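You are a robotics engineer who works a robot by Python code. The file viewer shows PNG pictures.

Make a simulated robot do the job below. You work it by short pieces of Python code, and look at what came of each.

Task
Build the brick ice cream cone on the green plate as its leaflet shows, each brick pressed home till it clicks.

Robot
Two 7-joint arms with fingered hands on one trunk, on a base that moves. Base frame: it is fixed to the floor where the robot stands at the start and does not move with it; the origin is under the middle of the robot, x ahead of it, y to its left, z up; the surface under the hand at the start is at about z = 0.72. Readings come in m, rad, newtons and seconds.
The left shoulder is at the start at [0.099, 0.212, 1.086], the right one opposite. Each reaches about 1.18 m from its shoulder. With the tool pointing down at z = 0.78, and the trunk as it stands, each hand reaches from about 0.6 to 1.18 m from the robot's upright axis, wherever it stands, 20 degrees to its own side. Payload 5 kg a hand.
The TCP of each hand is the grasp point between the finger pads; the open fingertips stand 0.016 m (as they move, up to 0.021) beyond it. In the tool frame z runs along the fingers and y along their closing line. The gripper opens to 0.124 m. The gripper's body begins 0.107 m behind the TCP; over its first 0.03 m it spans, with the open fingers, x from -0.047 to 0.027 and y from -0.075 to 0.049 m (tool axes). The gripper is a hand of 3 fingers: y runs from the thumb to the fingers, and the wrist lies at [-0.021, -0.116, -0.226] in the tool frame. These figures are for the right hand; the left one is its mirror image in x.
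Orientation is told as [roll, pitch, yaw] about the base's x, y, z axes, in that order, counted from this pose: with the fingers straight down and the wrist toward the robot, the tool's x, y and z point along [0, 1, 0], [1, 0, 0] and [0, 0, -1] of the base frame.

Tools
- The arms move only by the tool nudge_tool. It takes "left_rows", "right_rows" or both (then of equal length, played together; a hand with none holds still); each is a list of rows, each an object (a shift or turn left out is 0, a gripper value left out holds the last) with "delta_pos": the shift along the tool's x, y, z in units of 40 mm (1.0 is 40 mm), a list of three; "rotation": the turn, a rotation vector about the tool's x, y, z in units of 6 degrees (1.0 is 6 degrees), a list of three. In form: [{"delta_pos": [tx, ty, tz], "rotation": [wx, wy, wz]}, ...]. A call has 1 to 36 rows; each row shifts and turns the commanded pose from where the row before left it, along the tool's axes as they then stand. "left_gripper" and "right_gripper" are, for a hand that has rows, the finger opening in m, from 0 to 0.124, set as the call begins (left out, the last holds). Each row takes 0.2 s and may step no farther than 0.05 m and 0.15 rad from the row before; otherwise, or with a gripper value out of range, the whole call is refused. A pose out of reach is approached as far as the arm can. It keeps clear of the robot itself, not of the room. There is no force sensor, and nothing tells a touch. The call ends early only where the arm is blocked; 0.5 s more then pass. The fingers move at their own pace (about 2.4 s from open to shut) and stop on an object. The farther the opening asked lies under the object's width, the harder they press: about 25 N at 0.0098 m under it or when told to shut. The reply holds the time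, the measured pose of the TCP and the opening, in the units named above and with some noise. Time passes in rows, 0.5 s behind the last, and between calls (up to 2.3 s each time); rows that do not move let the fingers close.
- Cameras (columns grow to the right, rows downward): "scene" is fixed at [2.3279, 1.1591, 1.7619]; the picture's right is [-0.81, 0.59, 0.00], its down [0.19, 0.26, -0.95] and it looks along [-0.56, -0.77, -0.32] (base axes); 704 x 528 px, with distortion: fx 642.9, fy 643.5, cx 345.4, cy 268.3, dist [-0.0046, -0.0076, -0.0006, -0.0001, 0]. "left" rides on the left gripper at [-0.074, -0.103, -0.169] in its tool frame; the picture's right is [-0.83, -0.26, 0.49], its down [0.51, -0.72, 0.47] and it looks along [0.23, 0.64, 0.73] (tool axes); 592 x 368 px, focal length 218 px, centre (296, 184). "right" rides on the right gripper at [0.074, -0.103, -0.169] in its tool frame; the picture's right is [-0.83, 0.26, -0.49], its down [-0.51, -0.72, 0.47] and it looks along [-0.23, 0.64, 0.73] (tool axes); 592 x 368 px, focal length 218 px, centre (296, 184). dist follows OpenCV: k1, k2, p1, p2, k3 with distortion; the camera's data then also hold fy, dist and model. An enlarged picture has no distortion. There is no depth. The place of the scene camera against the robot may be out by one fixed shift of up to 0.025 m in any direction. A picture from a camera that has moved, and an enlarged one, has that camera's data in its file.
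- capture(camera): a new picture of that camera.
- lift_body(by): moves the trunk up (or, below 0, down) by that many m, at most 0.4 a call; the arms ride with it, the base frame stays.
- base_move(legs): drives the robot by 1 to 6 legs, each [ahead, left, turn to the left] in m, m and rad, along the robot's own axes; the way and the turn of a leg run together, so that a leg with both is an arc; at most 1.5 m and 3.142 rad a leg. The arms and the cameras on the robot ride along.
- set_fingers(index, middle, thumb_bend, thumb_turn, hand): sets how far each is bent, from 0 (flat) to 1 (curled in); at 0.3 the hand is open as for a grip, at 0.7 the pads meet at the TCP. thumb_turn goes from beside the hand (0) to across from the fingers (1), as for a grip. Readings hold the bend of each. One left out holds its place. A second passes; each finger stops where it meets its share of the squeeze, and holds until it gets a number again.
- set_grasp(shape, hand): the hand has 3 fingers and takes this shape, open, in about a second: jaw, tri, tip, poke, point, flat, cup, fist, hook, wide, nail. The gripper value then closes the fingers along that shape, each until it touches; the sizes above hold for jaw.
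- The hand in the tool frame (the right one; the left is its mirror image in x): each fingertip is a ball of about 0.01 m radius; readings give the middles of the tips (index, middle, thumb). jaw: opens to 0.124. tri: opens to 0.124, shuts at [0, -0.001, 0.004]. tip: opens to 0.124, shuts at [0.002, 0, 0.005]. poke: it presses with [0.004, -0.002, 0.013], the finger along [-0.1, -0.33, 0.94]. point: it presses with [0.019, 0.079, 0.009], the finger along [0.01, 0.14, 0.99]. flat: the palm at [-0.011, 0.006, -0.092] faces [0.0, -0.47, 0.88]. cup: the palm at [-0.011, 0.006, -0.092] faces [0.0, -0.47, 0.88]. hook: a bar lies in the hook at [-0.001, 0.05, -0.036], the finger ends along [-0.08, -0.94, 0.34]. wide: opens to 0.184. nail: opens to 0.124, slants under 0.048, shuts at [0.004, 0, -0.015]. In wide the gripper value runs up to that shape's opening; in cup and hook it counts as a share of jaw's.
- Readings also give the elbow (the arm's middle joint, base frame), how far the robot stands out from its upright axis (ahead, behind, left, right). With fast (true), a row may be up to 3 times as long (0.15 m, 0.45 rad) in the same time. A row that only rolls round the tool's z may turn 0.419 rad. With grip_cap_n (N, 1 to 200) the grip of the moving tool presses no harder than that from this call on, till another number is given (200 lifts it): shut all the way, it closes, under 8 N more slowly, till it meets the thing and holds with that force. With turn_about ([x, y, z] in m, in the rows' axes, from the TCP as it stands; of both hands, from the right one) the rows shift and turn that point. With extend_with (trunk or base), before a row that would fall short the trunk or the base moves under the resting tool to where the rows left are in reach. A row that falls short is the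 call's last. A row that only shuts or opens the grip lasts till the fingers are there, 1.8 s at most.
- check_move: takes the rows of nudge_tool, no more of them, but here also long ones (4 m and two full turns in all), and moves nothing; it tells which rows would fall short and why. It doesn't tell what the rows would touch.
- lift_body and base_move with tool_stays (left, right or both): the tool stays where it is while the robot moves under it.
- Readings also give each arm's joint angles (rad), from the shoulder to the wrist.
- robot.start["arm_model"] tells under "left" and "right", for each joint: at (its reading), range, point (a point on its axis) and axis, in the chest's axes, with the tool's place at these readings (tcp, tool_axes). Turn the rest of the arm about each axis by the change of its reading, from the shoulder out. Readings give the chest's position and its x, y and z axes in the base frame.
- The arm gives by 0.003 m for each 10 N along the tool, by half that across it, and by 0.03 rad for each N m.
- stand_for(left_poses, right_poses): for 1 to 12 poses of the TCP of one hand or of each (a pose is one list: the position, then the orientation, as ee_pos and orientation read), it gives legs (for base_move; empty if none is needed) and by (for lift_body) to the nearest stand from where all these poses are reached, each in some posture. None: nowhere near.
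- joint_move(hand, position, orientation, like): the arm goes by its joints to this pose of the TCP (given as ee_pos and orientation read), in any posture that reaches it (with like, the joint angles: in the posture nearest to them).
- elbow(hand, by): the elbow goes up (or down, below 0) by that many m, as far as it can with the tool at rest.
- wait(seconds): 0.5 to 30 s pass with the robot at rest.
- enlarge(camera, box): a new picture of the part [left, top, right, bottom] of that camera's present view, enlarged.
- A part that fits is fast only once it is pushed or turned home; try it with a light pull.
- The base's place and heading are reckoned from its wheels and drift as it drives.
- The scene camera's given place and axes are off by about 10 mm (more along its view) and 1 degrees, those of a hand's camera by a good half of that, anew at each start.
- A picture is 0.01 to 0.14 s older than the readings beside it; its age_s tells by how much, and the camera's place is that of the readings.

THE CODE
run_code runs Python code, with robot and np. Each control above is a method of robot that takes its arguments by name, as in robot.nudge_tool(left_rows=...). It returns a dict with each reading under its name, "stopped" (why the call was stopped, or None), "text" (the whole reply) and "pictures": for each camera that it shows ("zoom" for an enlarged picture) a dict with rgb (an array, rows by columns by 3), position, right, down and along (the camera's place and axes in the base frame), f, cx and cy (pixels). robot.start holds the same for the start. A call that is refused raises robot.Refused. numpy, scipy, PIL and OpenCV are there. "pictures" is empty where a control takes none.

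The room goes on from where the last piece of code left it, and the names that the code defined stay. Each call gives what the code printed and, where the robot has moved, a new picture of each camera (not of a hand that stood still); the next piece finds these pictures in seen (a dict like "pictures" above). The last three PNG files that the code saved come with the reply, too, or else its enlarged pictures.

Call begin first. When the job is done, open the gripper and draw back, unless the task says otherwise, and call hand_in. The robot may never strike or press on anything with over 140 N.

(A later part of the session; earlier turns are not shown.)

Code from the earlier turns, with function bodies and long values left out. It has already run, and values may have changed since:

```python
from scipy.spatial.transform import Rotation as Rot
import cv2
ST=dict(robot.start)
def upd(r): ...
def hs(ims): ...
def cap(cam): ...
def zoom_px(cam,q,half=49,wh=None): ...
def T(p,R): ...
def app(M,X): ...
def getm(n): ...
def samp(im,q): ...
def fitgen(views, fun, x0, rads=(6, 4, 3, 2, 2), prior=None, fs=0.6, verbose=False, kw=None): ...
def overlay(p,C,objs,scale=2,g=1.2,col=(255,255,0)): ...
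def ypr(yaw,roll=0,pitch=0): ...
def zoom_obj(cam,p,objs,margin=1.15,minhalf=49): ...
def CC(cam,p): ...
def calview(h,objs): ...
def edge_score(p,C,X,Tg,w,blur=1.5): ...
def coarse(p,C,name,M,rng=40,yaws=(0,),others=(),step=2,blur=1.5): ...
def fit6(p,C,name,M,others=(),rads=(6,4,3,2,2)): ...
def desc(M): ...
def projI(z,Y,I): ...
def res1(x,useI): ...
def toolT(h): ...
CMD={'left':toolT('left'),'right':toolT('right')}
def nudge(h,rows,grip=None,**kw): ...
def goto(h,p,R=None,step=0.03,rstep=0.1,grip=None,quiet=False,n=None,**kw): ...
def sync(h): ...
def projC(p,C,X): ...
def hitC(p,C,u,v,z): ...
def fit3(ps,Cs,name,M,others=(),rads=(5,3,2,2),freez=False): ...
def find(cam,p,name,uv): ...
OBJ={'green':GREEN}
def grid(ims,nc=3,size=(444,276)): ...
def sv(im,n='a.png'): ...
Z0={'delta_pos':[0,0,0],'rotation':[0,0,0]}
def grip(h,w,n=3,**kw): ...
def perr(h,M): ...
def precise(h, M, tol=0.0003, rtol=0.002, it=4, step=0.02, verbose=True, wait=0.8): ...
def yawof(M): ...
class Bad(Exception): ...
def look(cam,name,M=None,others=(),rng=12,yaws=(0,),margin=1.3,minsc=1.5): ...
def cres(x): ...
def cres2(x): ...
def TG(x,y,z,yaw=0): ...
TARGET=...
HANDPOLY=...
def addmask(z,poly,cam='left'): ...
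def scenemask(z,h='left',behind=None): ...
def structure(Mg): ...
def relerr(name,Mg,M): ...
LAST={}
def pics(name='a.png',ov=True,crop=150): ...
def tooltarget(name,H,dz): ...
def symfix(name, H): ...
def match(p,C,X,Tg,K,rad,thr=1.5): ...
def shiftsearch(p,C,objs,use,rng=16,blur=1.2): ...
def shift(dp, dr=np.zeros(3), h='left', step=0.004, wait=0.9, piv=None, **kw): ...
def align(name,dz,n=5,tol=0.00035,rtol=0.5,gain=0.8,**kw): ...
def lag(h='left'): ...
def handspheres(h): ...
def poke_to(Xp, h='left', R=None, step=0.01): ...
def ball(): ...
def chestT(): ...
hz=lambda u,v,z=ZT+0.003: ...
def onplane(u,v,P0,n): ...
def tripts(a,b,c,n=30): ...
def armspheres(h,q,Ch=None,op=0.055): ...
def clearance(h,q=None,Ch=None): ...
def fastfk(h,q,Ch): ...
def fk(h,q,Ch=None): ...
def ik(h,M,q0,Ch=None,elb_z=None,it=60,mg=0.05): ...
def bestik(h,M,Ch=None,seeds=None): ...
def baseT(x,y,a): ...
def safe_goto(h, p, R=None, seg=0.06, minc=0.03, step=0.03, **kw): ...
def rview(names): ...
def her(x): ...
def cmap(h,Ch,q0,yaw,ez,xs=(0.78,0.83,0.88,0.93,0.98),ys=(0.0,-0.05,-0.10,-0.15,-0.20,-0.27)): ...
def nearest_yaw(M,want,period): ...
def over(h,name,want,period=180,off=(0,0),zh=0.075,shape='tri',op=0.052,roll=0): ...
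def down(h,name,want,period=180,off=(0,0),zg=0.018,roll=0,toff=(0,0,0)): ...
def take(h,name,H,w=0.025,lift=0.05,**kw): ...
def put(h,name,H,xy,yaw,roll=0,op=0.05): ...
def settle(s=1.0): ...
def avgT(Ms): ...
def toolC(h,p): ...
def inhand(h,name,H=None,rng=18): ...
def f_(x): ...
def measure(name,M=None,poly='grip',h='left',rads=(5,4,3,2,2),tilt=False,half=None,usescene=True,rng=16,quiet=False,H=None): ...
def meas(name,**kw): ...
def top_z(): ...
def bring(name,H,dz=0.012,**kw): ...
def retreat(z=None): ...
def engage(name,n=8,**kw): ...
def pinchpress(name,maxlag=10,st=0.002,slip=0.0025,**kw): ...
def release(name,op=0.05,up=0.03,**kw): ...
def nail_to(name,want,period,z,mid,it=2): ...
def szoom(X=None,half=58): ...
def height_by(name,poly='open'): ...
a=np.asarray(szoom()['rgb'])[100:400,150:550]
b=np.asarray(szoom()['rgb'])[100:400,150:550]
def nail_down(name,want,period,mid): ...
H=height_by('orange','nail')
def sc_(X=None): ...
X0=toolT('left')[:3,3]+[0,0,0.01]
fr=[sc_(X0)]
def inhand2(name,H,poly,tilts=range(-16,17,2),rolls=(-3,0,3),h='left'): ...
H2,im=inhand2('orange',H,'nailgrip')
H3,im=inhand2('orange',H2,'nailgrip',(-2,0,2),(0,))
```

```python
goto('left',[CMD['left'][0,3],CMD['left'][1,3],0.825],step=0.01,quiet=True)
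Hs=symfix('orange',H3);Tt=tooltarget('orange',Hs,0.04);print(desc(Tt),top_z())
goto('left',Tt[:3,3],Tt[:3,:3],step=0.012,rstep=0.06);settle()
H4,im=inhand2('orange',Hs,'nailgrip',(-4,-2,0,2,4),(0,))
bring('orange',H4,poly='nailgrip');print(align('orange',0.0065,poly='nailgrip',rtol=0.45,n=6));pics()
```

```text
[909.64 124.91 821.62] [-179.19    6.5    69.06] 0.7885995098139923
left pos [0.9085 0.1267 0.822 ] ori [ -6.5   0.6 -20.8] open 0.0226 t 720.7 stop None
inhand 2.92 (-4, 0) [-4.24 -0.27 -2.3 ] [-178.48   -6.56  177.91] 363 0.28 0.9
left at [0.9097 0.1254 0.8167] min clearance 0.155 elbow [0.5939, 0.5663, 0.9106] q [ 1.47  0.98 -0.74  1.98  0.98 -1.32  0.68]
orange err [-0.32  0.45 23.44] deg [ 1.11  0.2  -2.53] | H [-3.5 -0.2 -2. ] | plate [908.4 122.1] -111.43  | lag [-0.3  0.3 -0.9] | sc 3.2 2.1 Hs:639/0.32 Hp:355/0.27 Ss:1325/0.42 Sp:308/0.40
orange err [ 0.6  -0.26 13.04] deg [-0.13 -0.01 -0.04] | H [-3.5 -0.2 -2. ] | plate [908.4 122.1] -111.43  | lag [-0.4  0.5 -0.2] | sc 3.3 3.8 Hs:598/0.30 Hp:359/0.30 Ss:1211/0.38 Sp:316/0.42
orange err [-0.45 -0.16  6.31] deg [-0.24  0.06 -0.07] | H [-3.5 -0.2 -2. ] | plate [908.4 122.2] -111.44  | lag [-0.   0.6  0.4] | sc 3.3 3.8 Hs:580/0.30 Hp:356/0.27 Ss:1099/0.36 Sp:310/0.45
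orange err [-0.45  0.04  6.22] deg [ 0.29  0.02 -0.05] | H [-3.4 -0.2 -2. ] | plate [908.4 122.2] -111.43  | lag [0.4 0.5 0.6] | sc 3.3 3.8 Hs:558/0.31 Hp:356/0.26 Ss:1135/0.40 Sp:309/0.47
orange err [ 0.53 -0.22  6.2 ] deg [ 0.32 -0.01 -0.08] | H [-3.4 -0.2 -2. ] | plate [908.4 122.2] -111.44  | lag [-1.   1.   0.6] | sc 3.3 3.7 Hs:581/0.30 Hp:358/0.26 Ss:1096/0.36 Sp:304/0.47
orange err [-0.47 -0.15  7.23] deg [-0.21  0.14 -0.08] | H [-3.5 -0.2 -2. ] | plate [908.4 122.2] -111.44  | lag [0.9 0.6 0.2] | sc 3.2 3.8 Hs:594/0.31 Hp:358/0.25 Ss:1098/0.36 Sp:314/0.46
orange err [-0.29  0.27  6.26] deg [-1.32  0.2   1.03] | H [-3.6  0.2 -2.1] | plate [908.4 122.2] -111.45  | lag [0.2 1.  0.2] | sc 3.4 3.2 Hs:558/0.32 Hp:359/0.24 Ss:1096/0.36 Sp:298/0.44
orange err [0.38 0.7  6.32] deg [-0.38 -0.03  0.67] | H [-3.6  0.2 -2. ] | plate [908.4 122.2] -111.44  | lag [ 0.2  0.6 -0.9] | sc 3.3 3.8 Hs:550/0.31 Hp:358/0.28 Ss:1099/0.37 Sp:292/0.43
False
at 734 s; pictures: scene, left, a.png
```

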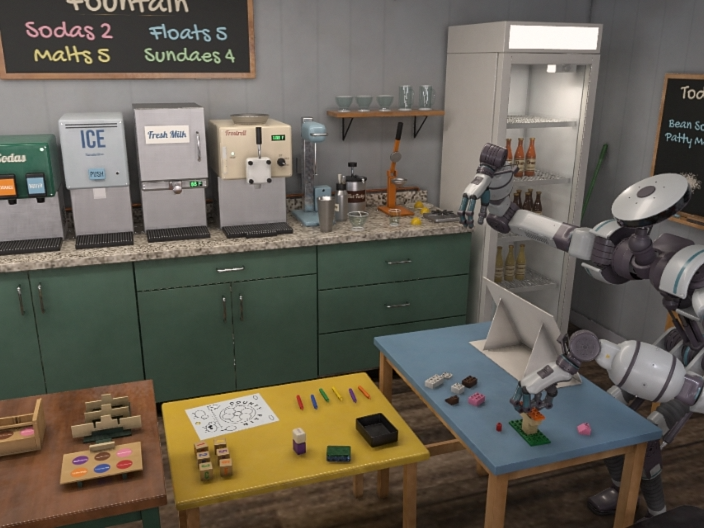

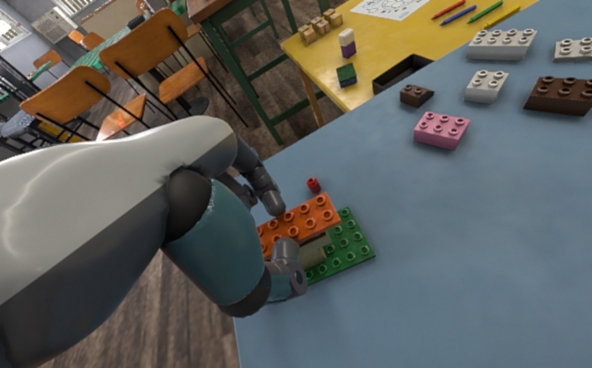

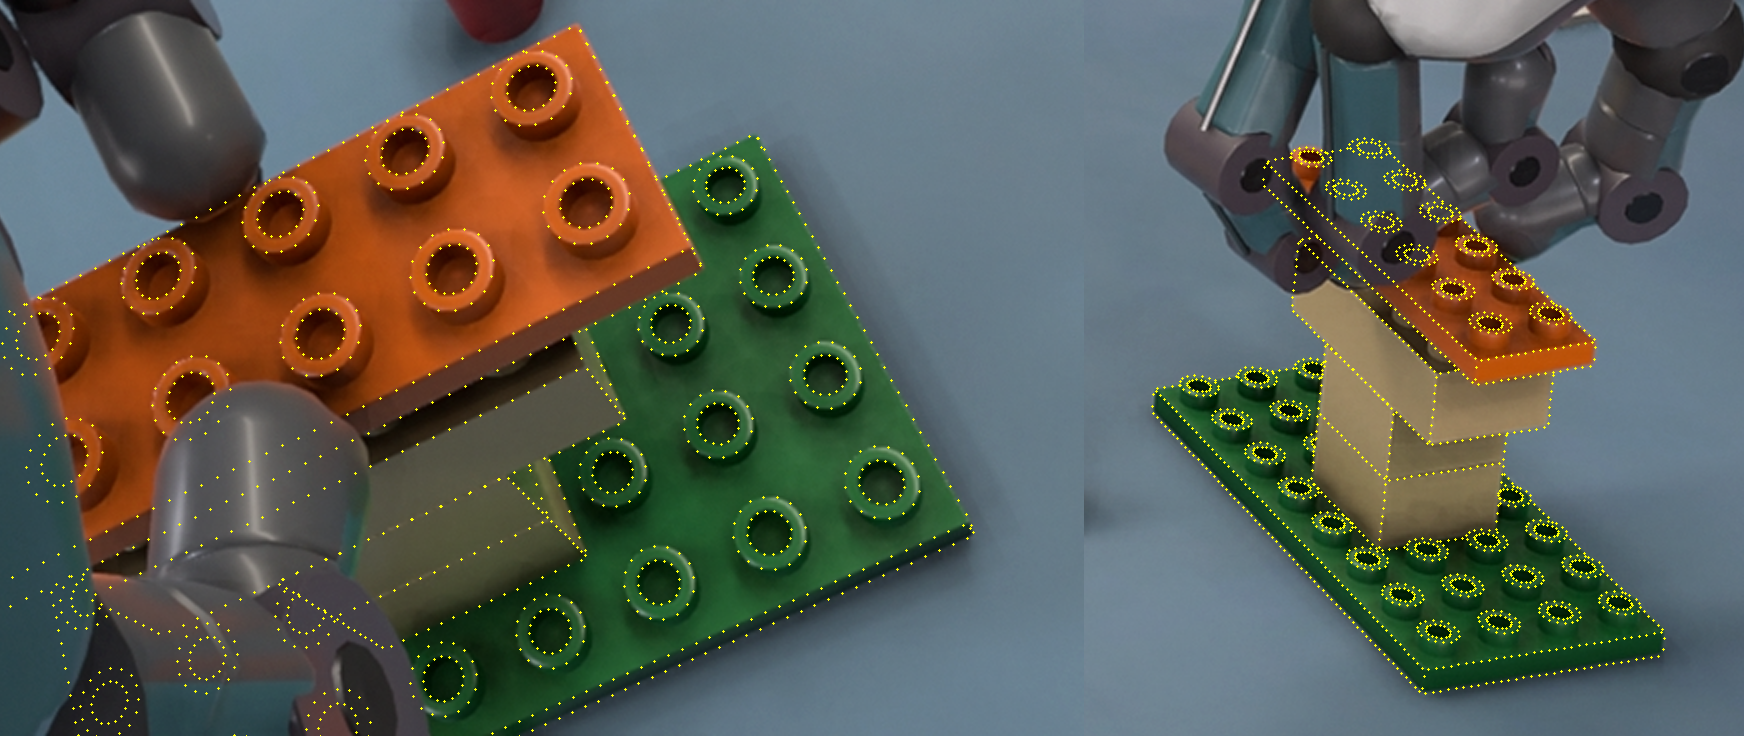

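```python
dp,dr=LAST['dp'],LAST['dr'];shift([-dp[0]*0.4,-dp[1]*0.6,-0.0005],-dr*0.6);meas('orange',poly='nailgrip')
LAST['lag0']=0
ok=engage('orange',poly='nailgrip');print(ok)
if ok:
    for i in range(2): shift([0,0,-0.0012],step=0.001,wait=0.5);meas('orange',poly='nailgrip')
pics(ov=False)
```

```text
orange err [ 0.35 -0.37  6.13] deg [-0.34 -0.    0.17] | H [-3.6  0.2 -2.1] | plate [908.4 122.2] -111.44  | lag [-1.2  2.   0.3] | sc 3.3 3.8 Hs:554/0.32 Hp:362/0.26 Ss:1099/0.37 Sp:297/0.45
orange err [-0.14 -0.31  3.75] deg [-0.78 -0.41 -1.02] | H [-2.9  0.2 -2. ] | plate [908.5 122.5] -112.13  | lag [0.4 1.9 0.1] | sc 3.0 2.9 Hs:534/0.29 Hp:356/0.26 Ss:1125/0.39 Sp:314/0.45
orange err [-0.01  0.1   3.29] deg [-0.72  0.12  0.04] | H [-2.8  0.2 -1.9] | plate [908.1 122.8] -113.15  | lag [ 0.4  2.  -1.1] | sc 2.7 3.7 Hs:568/0.29 Hp:355/0.25 Ss:1113/0.40 Sp:315/0.45
True
orange err [0.01 0.11 3.06] deg [-0.52  0.06  0.04] | H [-2.9  0.2 -2. ] | plate [908.1 122.8] -113.16  | lag [ 0.7  1.  -1. ] | sc 3.3 3.8 Hs:564/0.31 Hp:352/0.24 Ss:1113/0.40 Sp:315/0.47
orange err [0.02 0.1  3.01] deg [-0.44 -0.03  0.02] | H [-2.9  0.2 -2.2] | plate [908.1 122.8] -113.17  | lag [ 0.7  1.  -2.1] | sc 3.3 3.7 Hs:568/0.30 Hp:353/0.27 Ss:1112/0.41 Sp:313/0.48
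at 741 s; pictures: scene, left, a.png
```

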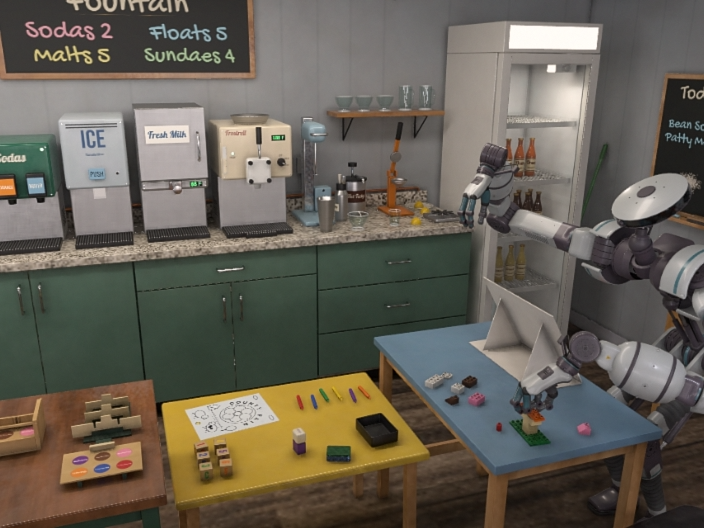

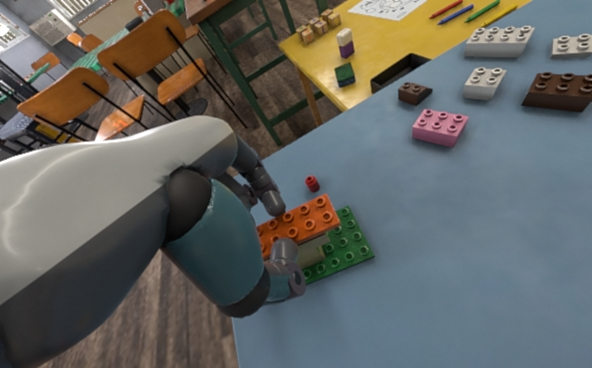

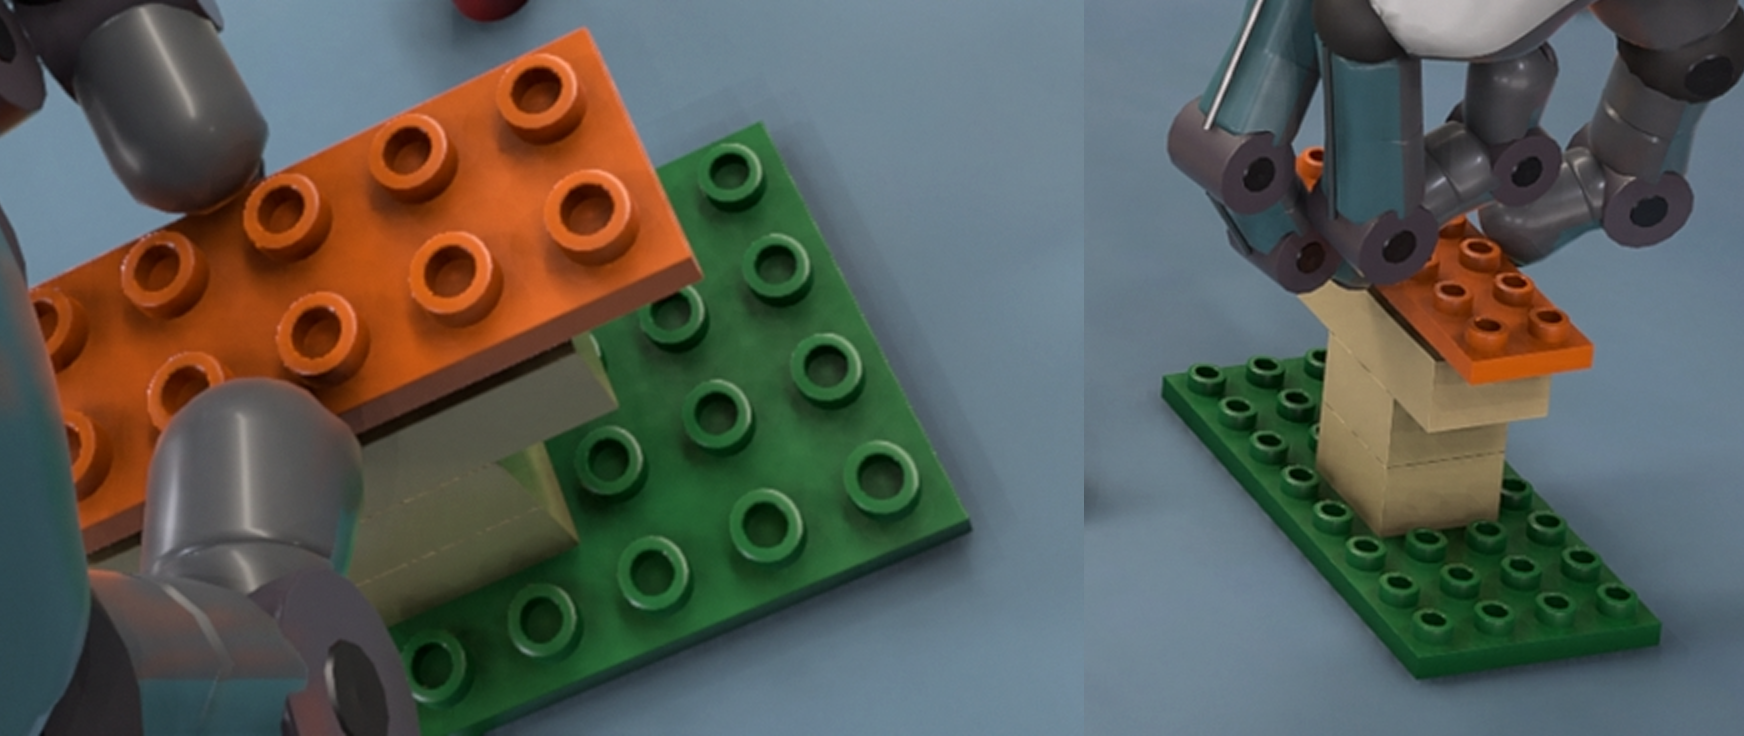

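```python
def release(name,op=0.05,up=0.03,poly='open',**kw):
    l=lag()[2]/1000
    if l<-0.0015: shift([0,0,-l-0.001],step=0.003,wait=0.5)
    Mp=LAST['M'];grip('left',op,4);shift([0,0,up],step=0.006,wait=0.6);return measure(name,Mp,poly=poly,**kw)
release('orange',op=0.046,up=0.035,poly='nail')
def to_poke(name):
    Mp=LAST['M'];zt=max(top_z(),Mp[2,3]+getm(name)['h']+0.005)
    goto('left',[CMD['left'][0,3],CMD['left'][1,3],max(CMD['left'][2,3],zt+0.05)],ypr(yawof(OBJ['green'])+90),step=0.015,quiet=True)
    if ST['left_shape']!='poke': nudge('left',[Z0],None,grip_cap_n=200);upd(robot.set_grasp(shape='poke',hand='left'))
    settle(0.6);measure(name,Mp,poly='poke')
def poke_at(name,x,y=0.0,clear=0.0175):
    top=TARGET[name][2,3]+getm(name)['h']+max(0,LAST['dp'][2]);tg=np.array([x,y,top+clear])
    b=ball()
    if np.linalg.norm((tg-b)[:2])>0.003:
        if b[2]<top+0.022: shift([0,0,top+0.024-b[2]],step=0.005,wait=0);b[2]=top+0.024
        shift([tg[0]-b[0],tg[1]-b[1],min(0,top+0.028-b[2])],step=0.008);measure(name,LAST['M'],poly='poke',quiet=True)
    for i in range(4):
        e=tg-ball()
        if np.abs(e[:2]).max()<0.0008 and abs(e[2])<0.002: break
        shift(e*[0.75,0.75,1],step=0.005);measure(name,LAST['M'],poly='poke',quiet=True)
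    print('   ball',(ball()*1000).round(1),'over top',round((ball()[2]-top)*1000,1),lag())
def poke_press(name,maxlag,zhome=None,st=0.002,extra=1,**kw):
    n_home=0
    for i in range(16):
        shift([0,0,-st],step=0.001,wait=0.5);dp,dr=measure(name,LAST['M'],poly='poke',**kw);print('      ball',(ball()*1000).round(1),ST['left_fingertips'][0])
        if lag()[2]<-maxlag or min(LAST['sc'])<1.2 or np.degrees(np.abs(dr[:2]).max())>6: break
        if zhome is not None and dp[2]<zhome and np.degrees(np.abs(dr[:2]).max())<0.5:
            n_home+=1
            if n_home>extra: break
def poke_off(name,up=0.012):
    l=max(0,-lag()[2]/1000);shift([0,0,l+up],step=0.003,wait=0.6);return measure(name,LAST['M'],poly='poke')
to_poke('orange');poke_at('orange',0,0);poke_press('orange',14,zhome=-0.0001);pics(ov=False)
```

```text
orange err [0.11 0.03 2.91] deg [-0.62 -0.08  0.03] | H [ 1.   0.2 31.1] | plate [908.1 122.8] -113.16  | lag [ 1.7  0.7 -0.1] | sc 3.2 3.9 Hs:582/0.32 Hp:393/0.26 Ss:1130/0.37 Sp:484/0.38
orange err [0.17 0.   2.89] deg [-0.61 -0.08  0.02] | H [-2.2 -0.8 60.8] | plate [908.1 122.8] -113.15  | lag [-0.   0.2  0.8] | sc 3.2 3.8 Hs:773/0.30 Hp:466/0.27 Ss:1127/0.39 Sp:555/0.37
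   ball [ 0.1 -0.1 90.4] over top 17.1 [ 0.4  0.5 -0.5]
orange err [0.07 0.04 2.99] deg [-0.33 -0.07 -0.02] | H [-4.4  1.1 24.5] | plate [908.1 122.3] -113.2  | lag [-0.1  0.6  0.8] | sc 3.1 3.8 Hs:782/0.26 Hp:303/0.23 Ss:1118/0.37 Sp:419/0.49
      ball [-0.4 -0.2 88. ] [-0.0039, 0.0001, 0.0037]
orange err [0.05 0.06 2.99] deg [-0.26 -0.07 -0.02] | H [-4.4  1.1 24.1] | plate [908.1 122.2] -113.21  | lag [-0.1  0.6 -0.8] | sc 3.1 3.8 Hs:797/0.28 Hp:301/0.21 Ss:1121/0.36 Sp:412/0.43
      ball [-0.5 -0.3 87.6] [-0.0039, 0.0001, 0.0037]
orange err [0.04 0.06 2.95] deg [-0.44 -0.07  0.03] | H [-4.5  2.4 21.3] | plate [909.4 122.4] -113.52  | lag [ 0.7 -0.4  0.1] | sc 3.2 3.8 Hs:780/0.27 Hp:288/0.23 Ss:1126/0.36 Sp:392/0.48
      ball [-0.6 -1.5 84.8] [-0.0051, -0.0003, 0.0041]
orange err [0.03 0.05 2.95] deg [-0.31 -0.06  0.02] | H [-4.3  2.9 21.3] | plate [910.4 122.1] -113.82  | lag [ 0.7 -1.  -1.9] | sc 3.1 3.7 Hs:785/0.28 Hp:285/0.23 Ss:1119/0.36 Sp:384/0.48
      ball [-0.4 -2.1 84.7] [-0.0049, 0.0006, 0.004]
orange err [0.05 0.11 2.86] deg [-0.32  0.15  0.05] | H [-4.3  3.  20.5] | plate [910.1 121.8] -113.82  | lag [-0.8 -0.1 -2.9] | sc 3.0 3.7 Hs:770/0.28 Hp:281/0.20 Ss:1129/0.37 Sp:377/0.49
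      ball [-0.4 -2.2 83.8] [-0.0053, 0.0004, 0.0043]
orange err [0.02 0.07 2.74] deg [-0.58  0.4   0.03] | H [-4.3  1.9 21. ] | plate [910.1 121.8] -113.83  | lag [ 0.2 -1.1 -6.2] | sc 3.1 3.8 Hs:776/0.26 Hp:286/0.24 Ss:1120/0.36 Sp:394/0.47
      ball [-0.4 -1.1 84.2] [-0.0053, 0.0004, 0.0043]
orange err [0.03 0.04 2.62] deg [-0.72  0.52 -0.02] | H [-4.2  2.2 20.7] | plate [910.1 121.8] -113.83  | lag [ 0.3 -0.7 -7.8] | sc 3.1 3.7 Hs:789/0.28 Hp:282/0.25 Ss:1113/0.35 Sp:392/0.44
      ball [-0.4 -1.5 83.8] [-0.0048, 0.0015, 0.0026]
orange err [-0.77 10.92 -1.09] deg [2.07 0.05 0.73] | H [-6.4  2.  20.3] | plate [896.2 116.5] -114.4  | lag [-0.2 -0.6 -5.2] | sc 1.6 0.5 Hs:777/0.29 Hp:121/1.03 Ss:805/0.74 Sp:213/0.77
      ball [-3.3  9.7 79.7] [-0.0074, -0.0103, -0.0015]
at 763 s; pictures: scene, left, a.png
```

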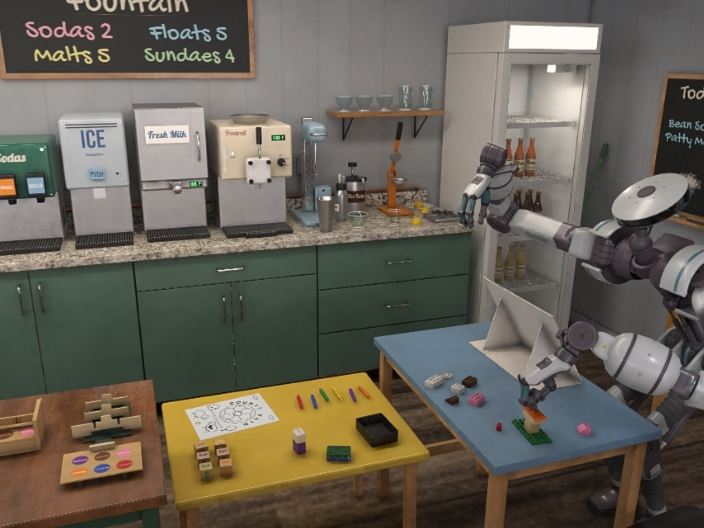

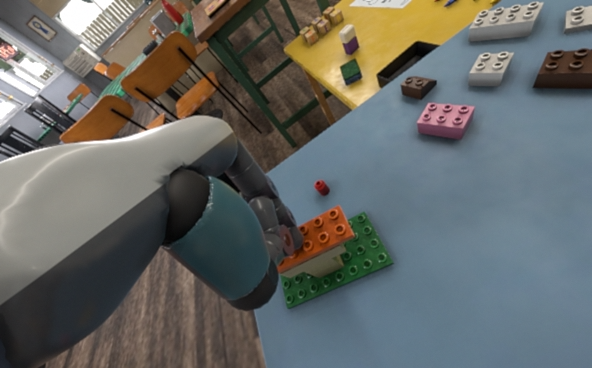

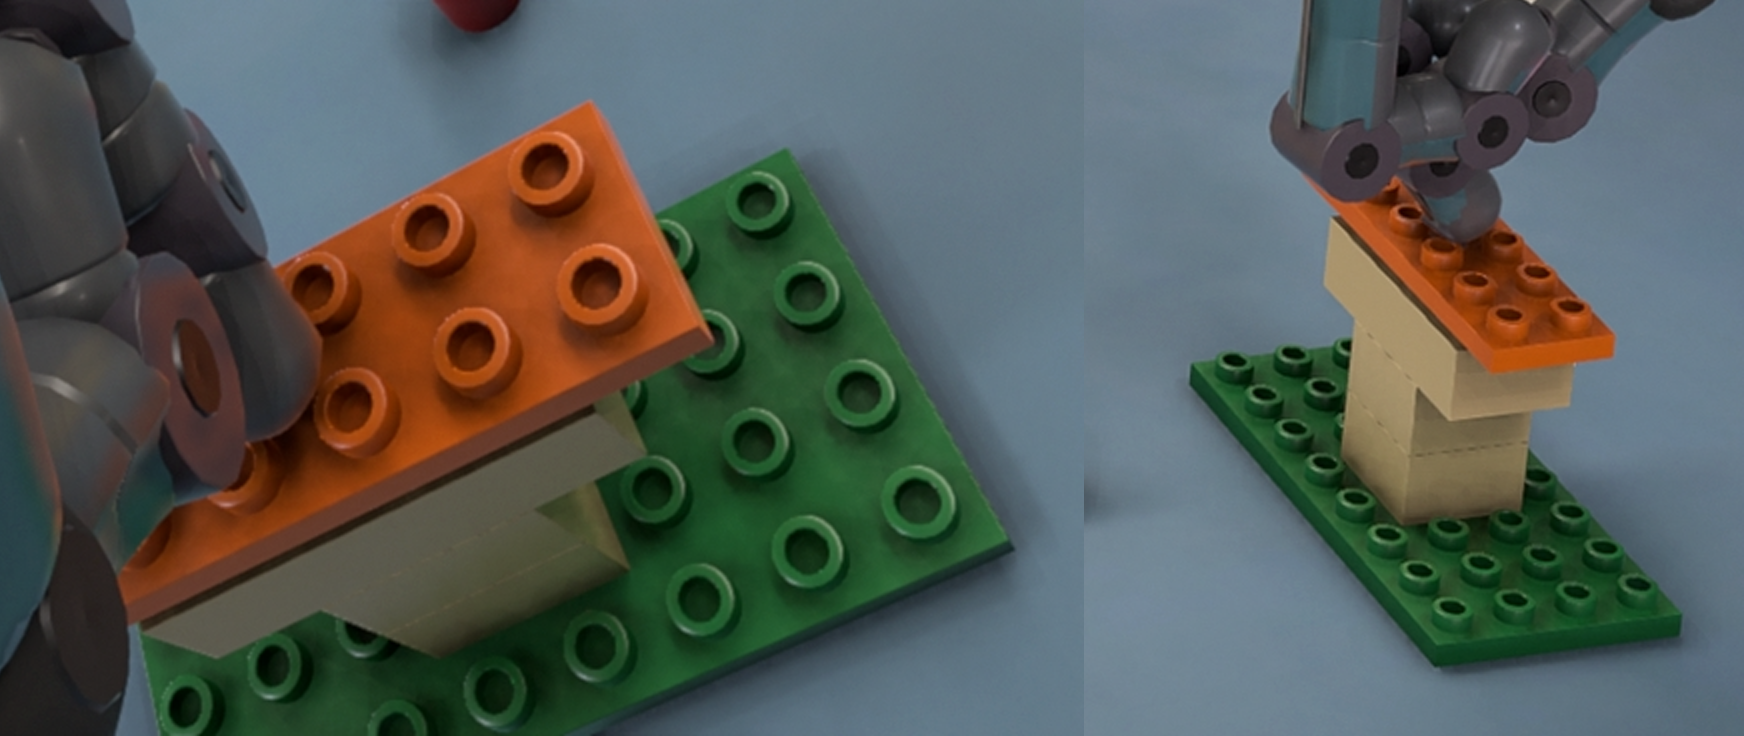

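```python
for i in range(6):
    shift([0,0,0.003],step=0.001,wait=0.5);print(lag(),ST['left_fingertips'][0])
shift([0,0,0.04],step=0.008)
def relocate(name,dz=0.0,poly='poke',rng=40):
    # find the base plate anew in the scene picture, then fit all
    ps=cap('scene');Mg=OBJ['green'];z2=zoom_px('scene',projC(ps,CC('scene',ps),(Mg[:3,3]+[0,0,0.04])[None])[0],58);C2=CC('scene',z2);best=(-9,)
    for y in range(-8,9,2):
        M1=Mg@TG(0,0,0,y);o=structure(M1);s0,sc0,d0=shiftsearch(z2,C2,o,range(len(o)),rng,blur=1.0)
        if sc0>best[0]: a=C2[:3,2];best=(sc0,T(d0-a*d0[2]/a[2],np.eye(3))@M1)
    o=structure(best[1]);OBJ['green'],_=fit3([z2],[C2],'green',best[1],o[1:]);print('relocate',round(best[0],2),desc(OBJ['green']))
    return measure(name,OBJ['green']@T([0,0,dz],np.eye(3))@TARGET[name],poly=poly)
relocate('orange',0.0026);pics()
```

```text
[ 0.6  0.2 -1.3] [-0.0074, -0.0103, -0.0015]
[0.4 0.3 1.2] [-0.0058, -0.0082, -0.0014]
[-0.5 -0.4 -0.9] [-0.0052, 0.0013, 0.0043]
[-1.1  0.5  0.3] [-0.0048, 0.0009, 0.0039]
[-0.5  0.9  1.5] [-0.0048, 0.0009, 0.0039]
[0.8 0.3 0.2] [-0.0048, 0.0009, 0.0039]
relocate 1.74 [914.87 128.35 720.3 ] [   0.      0.   -120.27]
orange err [-15.85  -0.13   2.6 ] deg [-1.36  0.05 -0.08] | H [11.8  6.  68.6] | plate [907.4 113.9] -121.06  | lag [-0.6  0.2  1.2] | sc 1.4 0.9 Hs:864/0.21 Hp:348/0.24 Ss:746/1.07 Sp:480/0.91
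at 773 s; pictures: scene, left, a.png
```

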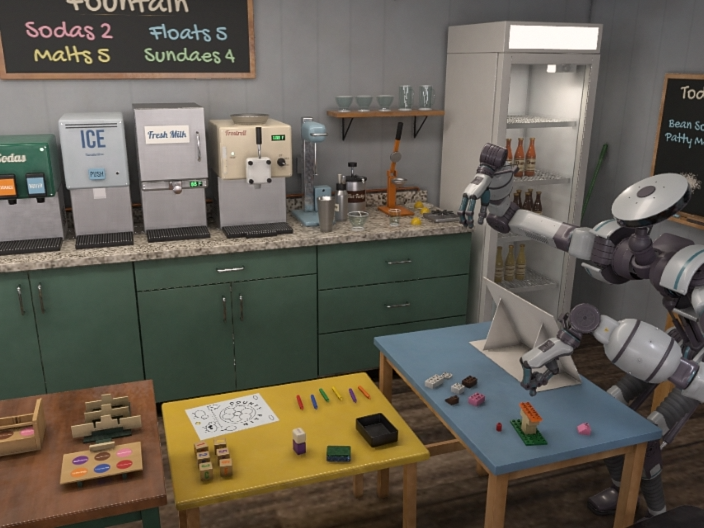

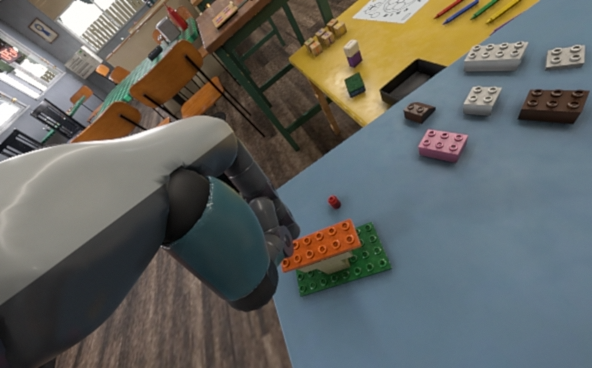

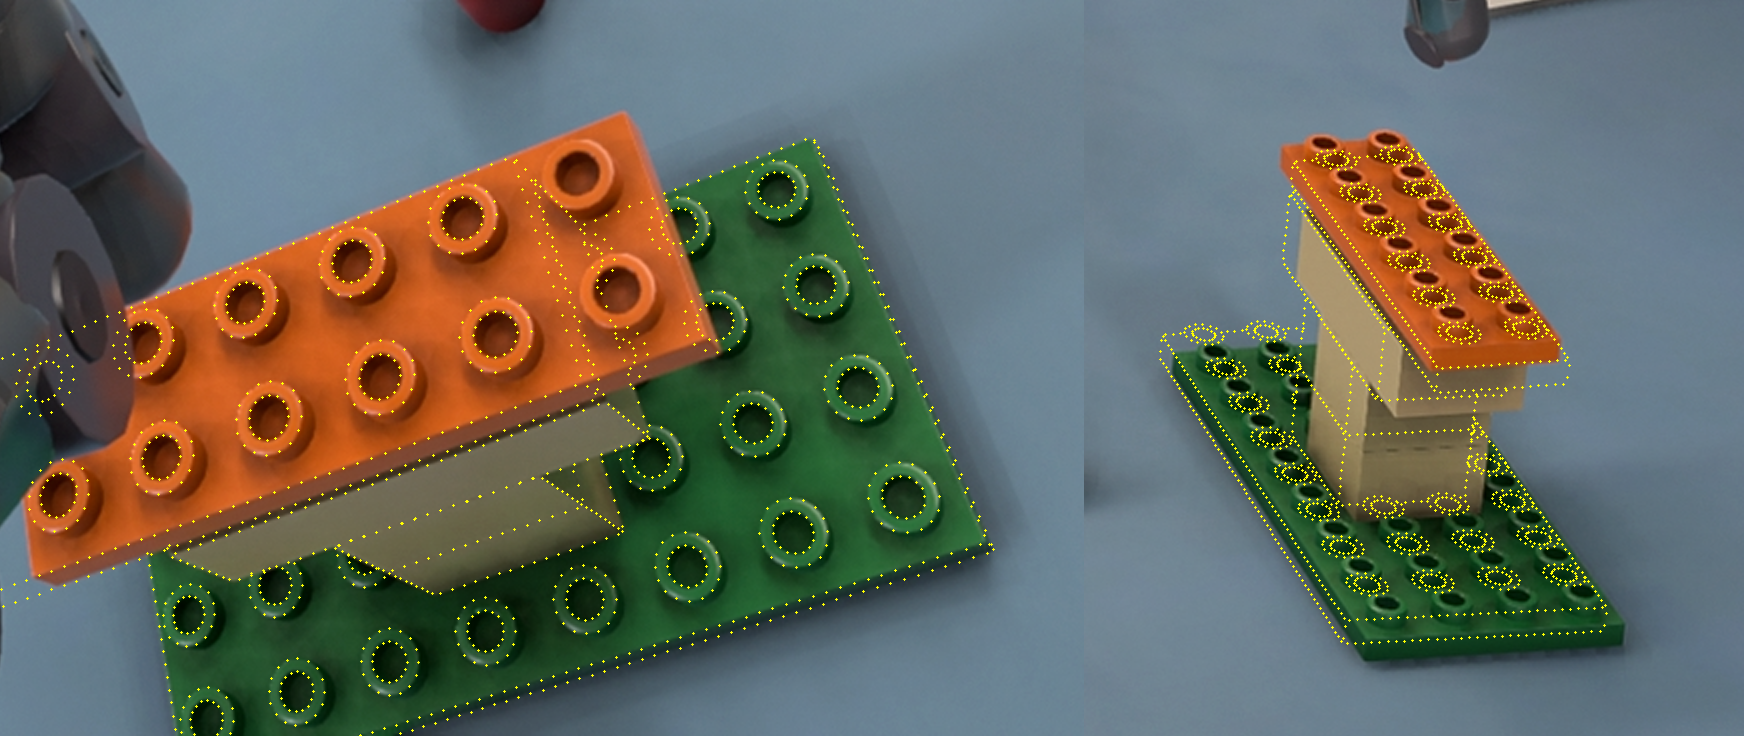

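```python
def relocate(name=None,dz=0.0,poly='poke',Mg=None,yaws=range(-10,11,2)):
    Mg=OBJ['green'] if Mg is None else Mg;p=cap('left');ex_=lambda M1: structure(M1)+([(name,M1@T([0,0,dz],np.eye(3))@TARGET[name])] if name else [])
    z=zoom_obj('left',p,ex_(Mg),1.5);C=CC('left',z);addmask(z,HANDPOLY[poly])
    ps=cap('scene');z2=zoom_px('scene',projC(ps,CC('scene',ps),(Mg[:3,3]+[0,0,0.04])[None])[0],58);C2=CC('scene',z2);cands=[]
    for y in yaws:
        M1=Mg@TG(0,0,0,y);o=ex_(M1);s0,sc0,d0=shiftsearch(z,C,o,[0],30,blur=1.2);a=M1[:3,3]-C[:3,3];cands.append((sc0,T(d0-a*d0[2]/a[2],np.eye(3))@M1))
    M1=max(cands,key=lambda c:c[0])[1];M1,_=fit3([z],[C],'green',M1,ex_(M1)[1:]);best=(-9,)
    for i in(-1,0,1):
        for j in(-1,0,1):
            M2=M1@TG(0.016*i,0.016*j,0);o=ex_(M2);s=shiftsearch(z,C,o,range(len(o)),4)[1]+shiftsearch(z2,C2,o,range(len(o)),4)[1]
            if s>best[0]: best=(s,M2)
    OBJ['green']=best[1];print('relocate',round(best[0],2),desc(best[1]))
    if name: return measure(name,OBJ['green']@T([0,0,dz],np.eye(3))@TARGET[name],poly=poly)
relocate('orange',0.0026,yaws=(-2,0,2));pics()
```

```text
relocate 5.52 [908.54 121.41 720.3 ] [  -0.     -0.   -120.24]
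orange err [0.17 0.01 2.48] deg [-0.9   0.46  0.02] | H [-4.   4.2 68.8] | plate [910.6 120.9] -120.26  | lag [-0.6  0.2  1.2] | sc 2.9 3.8 Hs:813/0.21 Hp:470/0.29 Ss:1089/0.35 Sp:566/0.33
at 773 s; pictures: a.png
```

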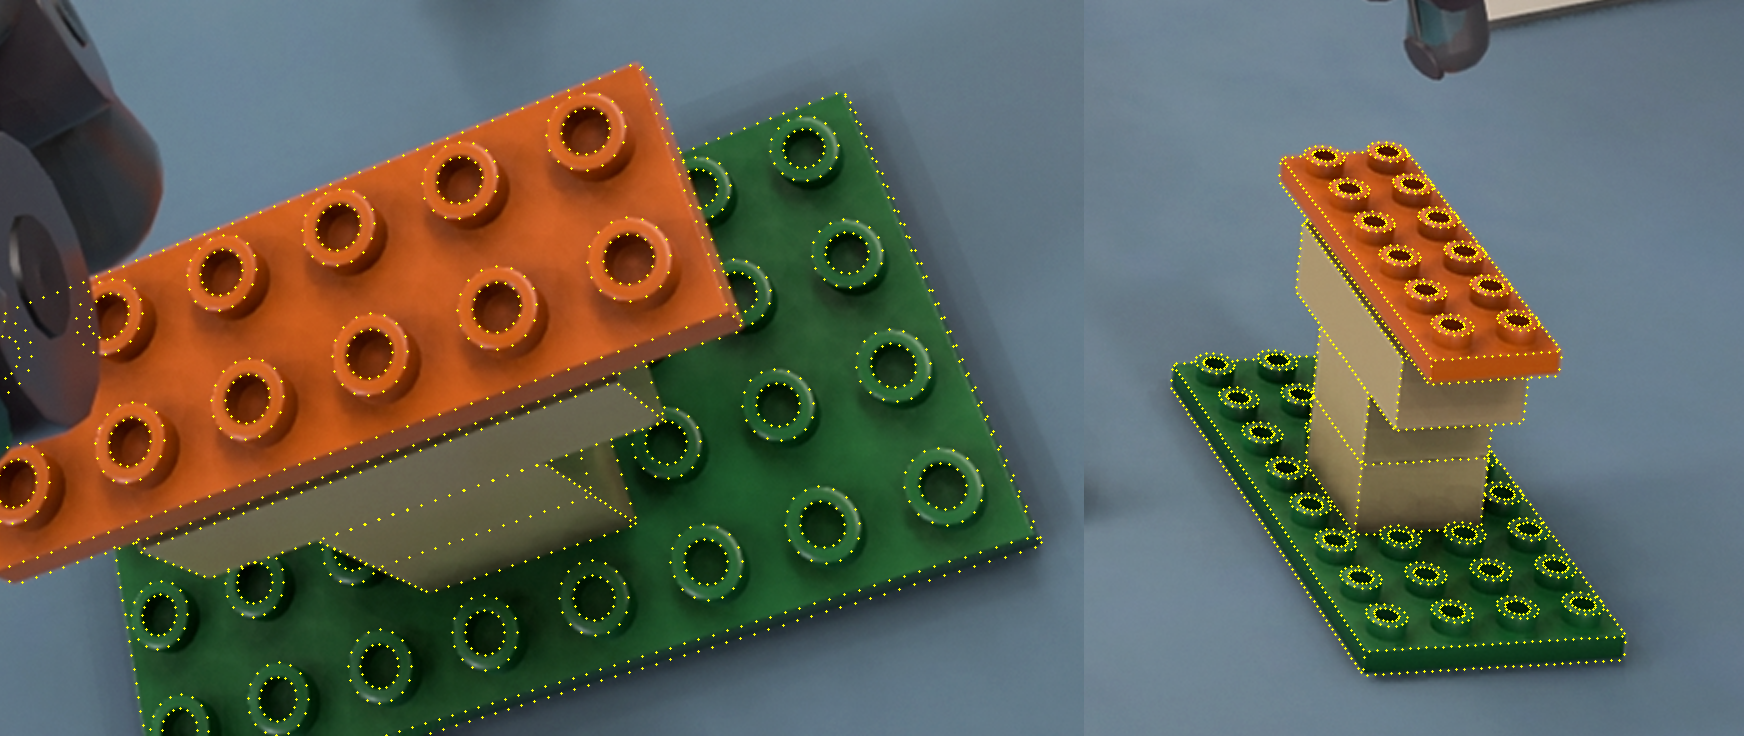

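```python
import inspect
HANDPOLY['shut']=np.array([(0,155),(150,131),(190,113),(227,117),(243,136),(268,160),(280,180),(292,198),(300,205),(309,224),(305,240),(303,256),(278,266),(265,280),(245,280),(170,251),(122,293),(44,368),(0,368)],float)
_ss=shiftsearch
def shiftsearch(p,C,objs,use,rng=16,blur=1.2):
    if p['f']>3000 and rng==14 and list(use)==[0]: return _ss(p,C,objs,range(len(objs)-1),8,blur)
    return _ss(p,C,objs,use,rng,blur)
nudge('left',[Z0],None,grip_cap_n=200);upd(robot.set_grasp(shape='tri',hand='left'));grip('left',0.0,6);settle(0.5);print(ST['left_fingertips'],ST['left_opening'])
PP={'poly':'shut'};POKE=np.array([0.0,-0.0015,0.0045])
goto('left',CMD['left'][:3,3],ypr(yawof(OBJ['green'])+90,0,-4));settle()
print(app(np.linalg.inv(OBJ['green'])@toolT('left'),np.array(ST['left_fingertips']))*1000)
measure('orange',LAST['M'],poly='shut')
def poke_at(name,x,y=0.0,clear=0.02):
    top=TARGET[name][2,3]+getm(name)['h']+max(0,LAST['dp'][2]);tg=np.array([x,y,top+clear])
    b=ball()
    if np.linalg.norm((tg-b)[:2])>0.003:
        if b[2]<top+0.022: shift([0,0,top+0.024-b[2]],step=0.005,wait=0);b[2]=top+0.024
        shift([tg[0]-b[0],tg[1]-b[1],min(0,top+0.028-b[2])],step=0.008);measure(name,LAST['M'],quiet=True,**PP)
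    for i in range(4):
        e=tg-ball()
        if np.abs(e[:2]).max()<0.0008 and abs(e[2])<0.002: break
        shift(e*[0.75,0.75,1],step=0.005);measure(name,LAST['M'],quiet=True,**PP)
    print('   ball',(ball()*1000).round(1),'over top',round((ball()[2]-top)*1000,1),lag())
poke_at('orange',0,0);print(app(np.linalg.inv(OBJ['green'])@LAST['tool'],np.array(ST['left_fingertips']))*1000);pics(ov=False)
```

```text
[[-0.0116, 0.0032, 0.0036], [0.0128, 0.0032, 0.004], [0.0004, -0.0042, 0.0014]] 0.0003
left pos [0.9081 0.1264 0.8563] ori [  0.1  -4.2 -30.4] open 0.0003 t 781.2 stop None
[[  8.6902   0.2597 131.6741]
 [-16.109   -1.2878 131.9154]
 [ -3.7062  -8.8444 134.0011]]
orange err [0.13 0.04 2.5 ] deg [-0.78  0.45  0.01] | H [-3.6 -0.3 69.4] | plate [910.7 120.9] -120.26  | lag [-0.6  0.1  0.6] | sc 3.0 3.7 Hs:783/0.27 Hp:485/0.26 Ss:1084/0.34 Sp:562/0.34
   ball [-0.8  0.2 92.7] over top 19.8 [ 0.2 -0.2  1.4]
[[ 11.2524   6.3068  93.3788]
 [-13.5524   4.8371  93.5084]
 [ -1.1822  -2.7757  95.5832]]
at 792 s; pictures: scene, left, a.png
```

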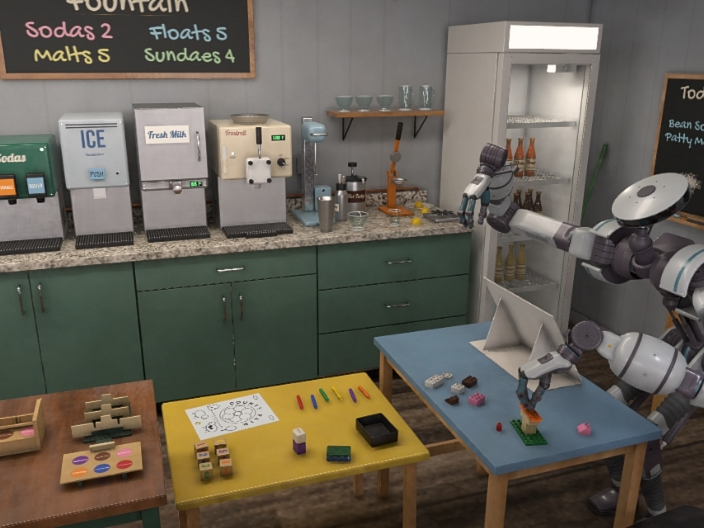

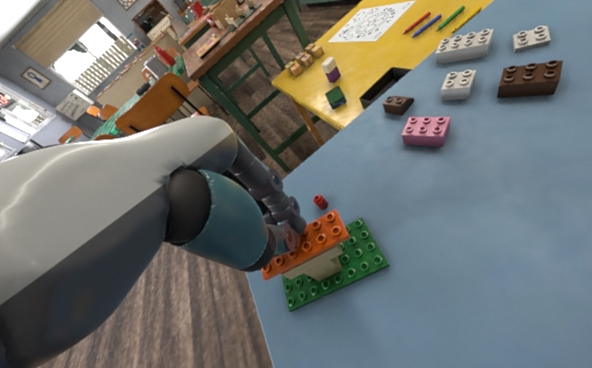

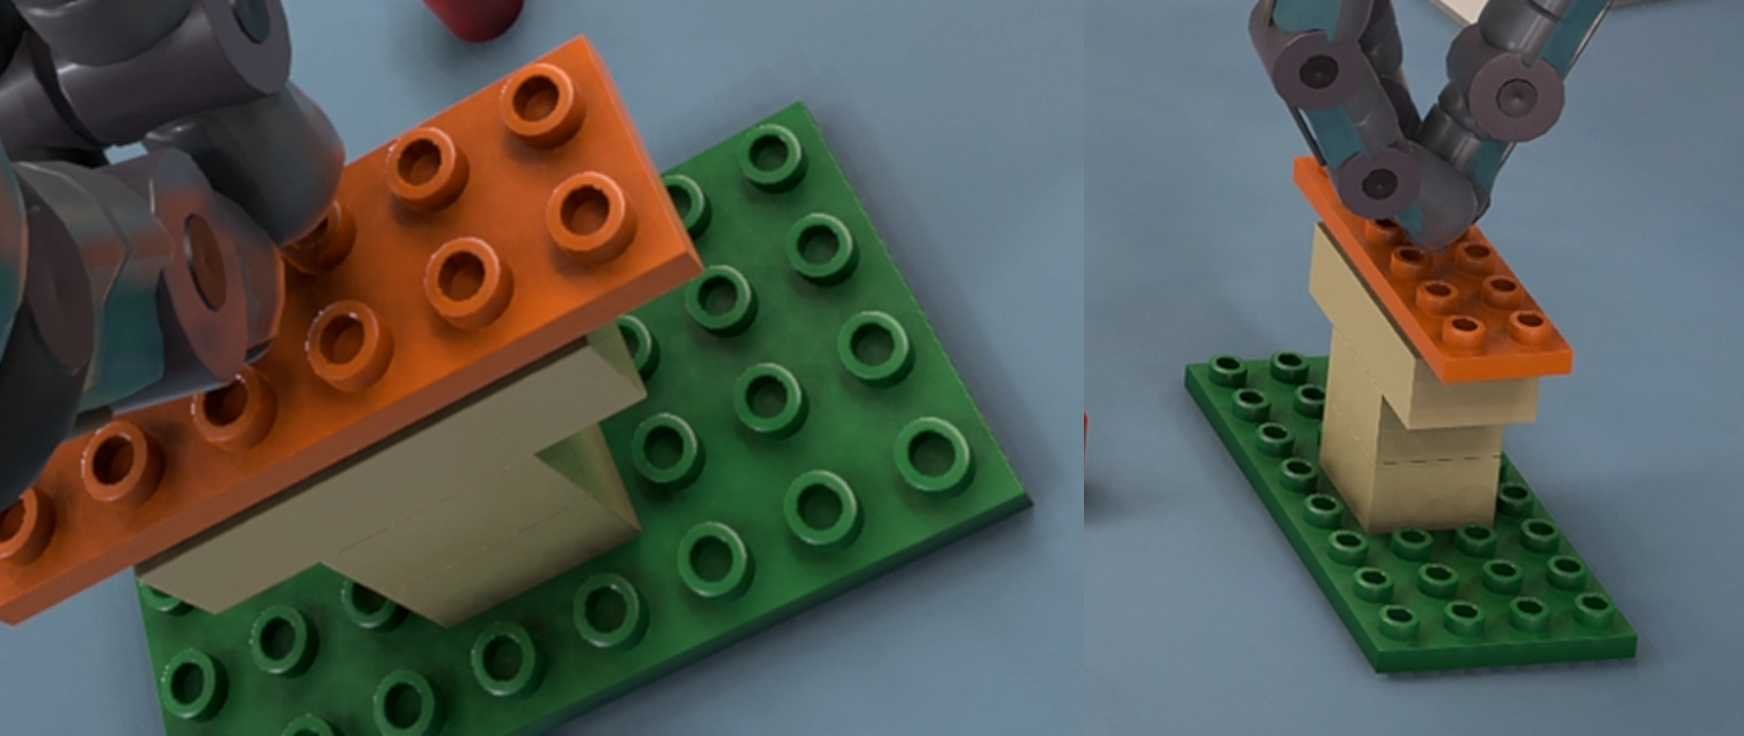

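```python
POKE=np.array([0.0,0.002,0.004])
def poke_press(name,maxlag,zhome=None,st=0.002,extra=1,yield_=0.0035,tiltok=0.5,**kw):
    n_home=0;t0=np.array(ST['left_fingertips']);g0=OBJ['green'][:2,3].copy()
    for i in range(18):
        shift([0,0,-st],step=0.001,wait=0.5);dp,dr=measure(name,LAST['M'],**PP,**kw);dt=np.array(ST['left_fingertips'])-t0
        print('      ball',(ball()*1000).round(1),'tips moved',(dt*1000).round(1).tolist())
        if lag()[2]<-maxlag or min(LAST['sc'])<1.2 or np.degrees(np.abs(dr[:2]).max())>6 or np.abs(dt).max()>yield_: break
        if zhome is not None and dp[2]<zhome and np.degrees(np.abs(dr[:2]).max())<tiltok:
            n_home+=1
            if n_home>extra: break
def poke_off(name,up=0.012):
    l=max(0,-lag()[2]/1000);shift([0,0,l+up],step=0.002,wait=0.6);return measure(name,LAST['M'],**PP)
poke_at('orange',0,-0.0005,clear=0.018);poke_press('orange',15,zhome=-0.0001);pics(ov=False)
```

```text
ball [ 0.4 -0.5 91.4] over top 18.4 [0.2 0.9 0.6]
orange err [0.02 0.11 2.57] deg [-0.38  0.51 -0.01] | H [ 0.5  0.7 26.8] | plate [910.7 121. ] -120.29  | lag [ 0.1 -0.3  0.5] | sc 3.1 3.7 Hs:837/0.26 Hp:237/0.25 Ss:1078/0.35 Sp:338/0.46
      ball [ 0.4 -0.5 89.4] tips moved [[0.0, 0.0, 0.0], [0.0, 0.0, 0.0], [0.0, 0.0, 0.0]]
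orange err [0.04 0.1  2.57] deg [-0.39  0.49 -0.01] | H [ 0.5  0.8 26.3] | plate [910.7 121. ] -120.29  | lag [ 0.1 -0.3 -1.1] | sc 3.1 3.8 Hs:811/0.25 Hp:235/0.28 Ss:1089/0.35 Sp:332/0.45
      ball [ 0.4 -0.5 88.9] tips moved [[0.0, 0.0, 0.0], [0.0, 0.0, 0.0], [0.0, 0.0, 0.0]]
orange err [0.08 0.1  2.54] deg [-0.16  0.53  0.02] | H [ 0.5  1.  26.3] | plate [910.7 121. ] -120.29  | lag [ 0.   0.6 -2.9] | sc 3.1 3.8 Hs:819/0.25 Hp:232/0.28 Ss:1083/0.34 Sp:334/0.44
      ball [ 0.5 -0.7 88.8] tips moved [[0.0, 0.0, 0.0], [0.0, 0.0, 0.0], [-0.5, 0.2, 1.0]]
orange err [0.08 0.11 2.46] deg [0.32 0.5  0.03] | H [ 0.6  1.1 26.1] | plate [910.7 121. ] -120.29  | lag [-0.1  0.7 -4.7] | sc 3.1 3.8 Hs:825/0.25 Hp:231/0.23 Ss:1085/0.33 Sp:335/0.44
      ball [ 0.5 -0.8 88.5] tips moved [[0.0, 0.0, 0.0], [0.0, 0.0, 0.0], [-0.5, 0.2, 1.0]]
orange err [0.05 0.17 2.29] deg [2.01 0.81 0.01] | H [ 0.6  1.5 25.7] | plate [910.7 120.9] -120.29  | lag [-1.   0.8 -6.8] | sc 3.1 3.8 Hs:830/0.25 Hp:227/0.23 Ss:1085/0.34 Sp:338/0.44
      ball [ 0.5 -1.2 88. ] tips moved [[0.0, 0.0, 0.0], [0.0, 0.0, 0.0], [-0.5, 0.2, 1.0]]
orange err [0.06 0.19 2.18] deg [2.71 0.92 0.  ] | H [ 0.6  1.6 25.7] | plate [910.7 120.9] -120.28  | lag [-1.1  0.9 -8.6] | sc 3.0 3.8 Hs:806/0.26 Hp:228/0.25 Ss:1086/0.34 Sp:335/0.42
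      ball [ 0.5 -1.3 87.8] tips moved [[0.0, 0.0, 0.0], [0.0, 0.0, 0.0], [-0.5, 0.2, 1.0]]
orange err [0.01 0.17 1.61] deg [ 3.03  2.22 -0.03] | H [ 0.8  1.6 25.4] | plate [910.7 120.9] -120.28  | lag [-1.   1.  -8.8] | sc 3.1 3.7 Hs:799/0.27 Hp:224/0.30 Ss:1091/0.34 Sp:321/0.40
      ball [ 0.6 -1.3 87. ] tips moved [[0.0, 0.0, 0.0], [0.0, 0.0, 0.0], [-0.5, 0.2, 1.0]]
orange err [0.01 0.17 1.55] deg [ 3.02  2.23 -0.  ] | H [ 0.8  1.6 25.4] | plate [910.8 121. ] -120.29  | lag [ -1.    1.  -10.8] | sc 3.1 3.8 Hs:786/0.26 Hp:224/0.32 Ss:1079/0.33 Sp:321/0.42
      ball [ 0.6 -1.4 86.9] tips moved [[0.0, 0.0, 0.0], [0.0, 0.0, 0.0], [-0.5, 0.2, 1.0]]
orange err [0.03 0.21 0.75] deg [2.66 1.08 0.02] | H [ 0.7  1.6 25.6] | plate [910.8 121. ] -120.28  | lag [ -0.4   0.8 -12.6] | sc 3.1 3.6 Hs:811/0.28 Hp:227/0.30 Ss:1086/0.34 Sp:327/0.54
      ball [ 0.5 -1.3 86.3] tips moved [[0.0, 0.0, 0.0], [0.0, 0.0, 0.0], [-0.5, 0.2, 1.0]]
orange err [ 0.09  0.18 -0.13] deg [1.9  0.23 0.01] | H [ 0.5  1.8 25.7] | plate [910.8 121. ] -120.28  | lag [ -0.7   0.8 -14.7] | sc 3.0 3.7 Hs:822/0.27 Hp:225/0.29 Ss:1081/0.34 Sp:337/0.48
      ball [ 0.4 -1.6 85.5] tips moved [[0.0, 0.0, 0.0], [0.0, 0.0, 0.0], [-0.5, 0.2, 1.0]]
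orange err [ 0.08  0.18 -0.18] deg [ 1.63  0.24 -0.  ] | H [ 0.5  1.8 25.7] | plate [910.8 120.9] -120.29  | lag [ -0.6   0.9 -16.6] | sc 3.0 3.7 Hs:814/0.28 Hp:225/0.27 Ss:1078/0.34 Sp:338/0.48
      ball [ 0.4 -1.7 85.4] tips moved [[-0.2, 0.2, 0.7], [0.0, 0.0, 0.0], [-0.5, 0.2, 1.0]]
at 825 s; pictures: scene, left, a.png
```

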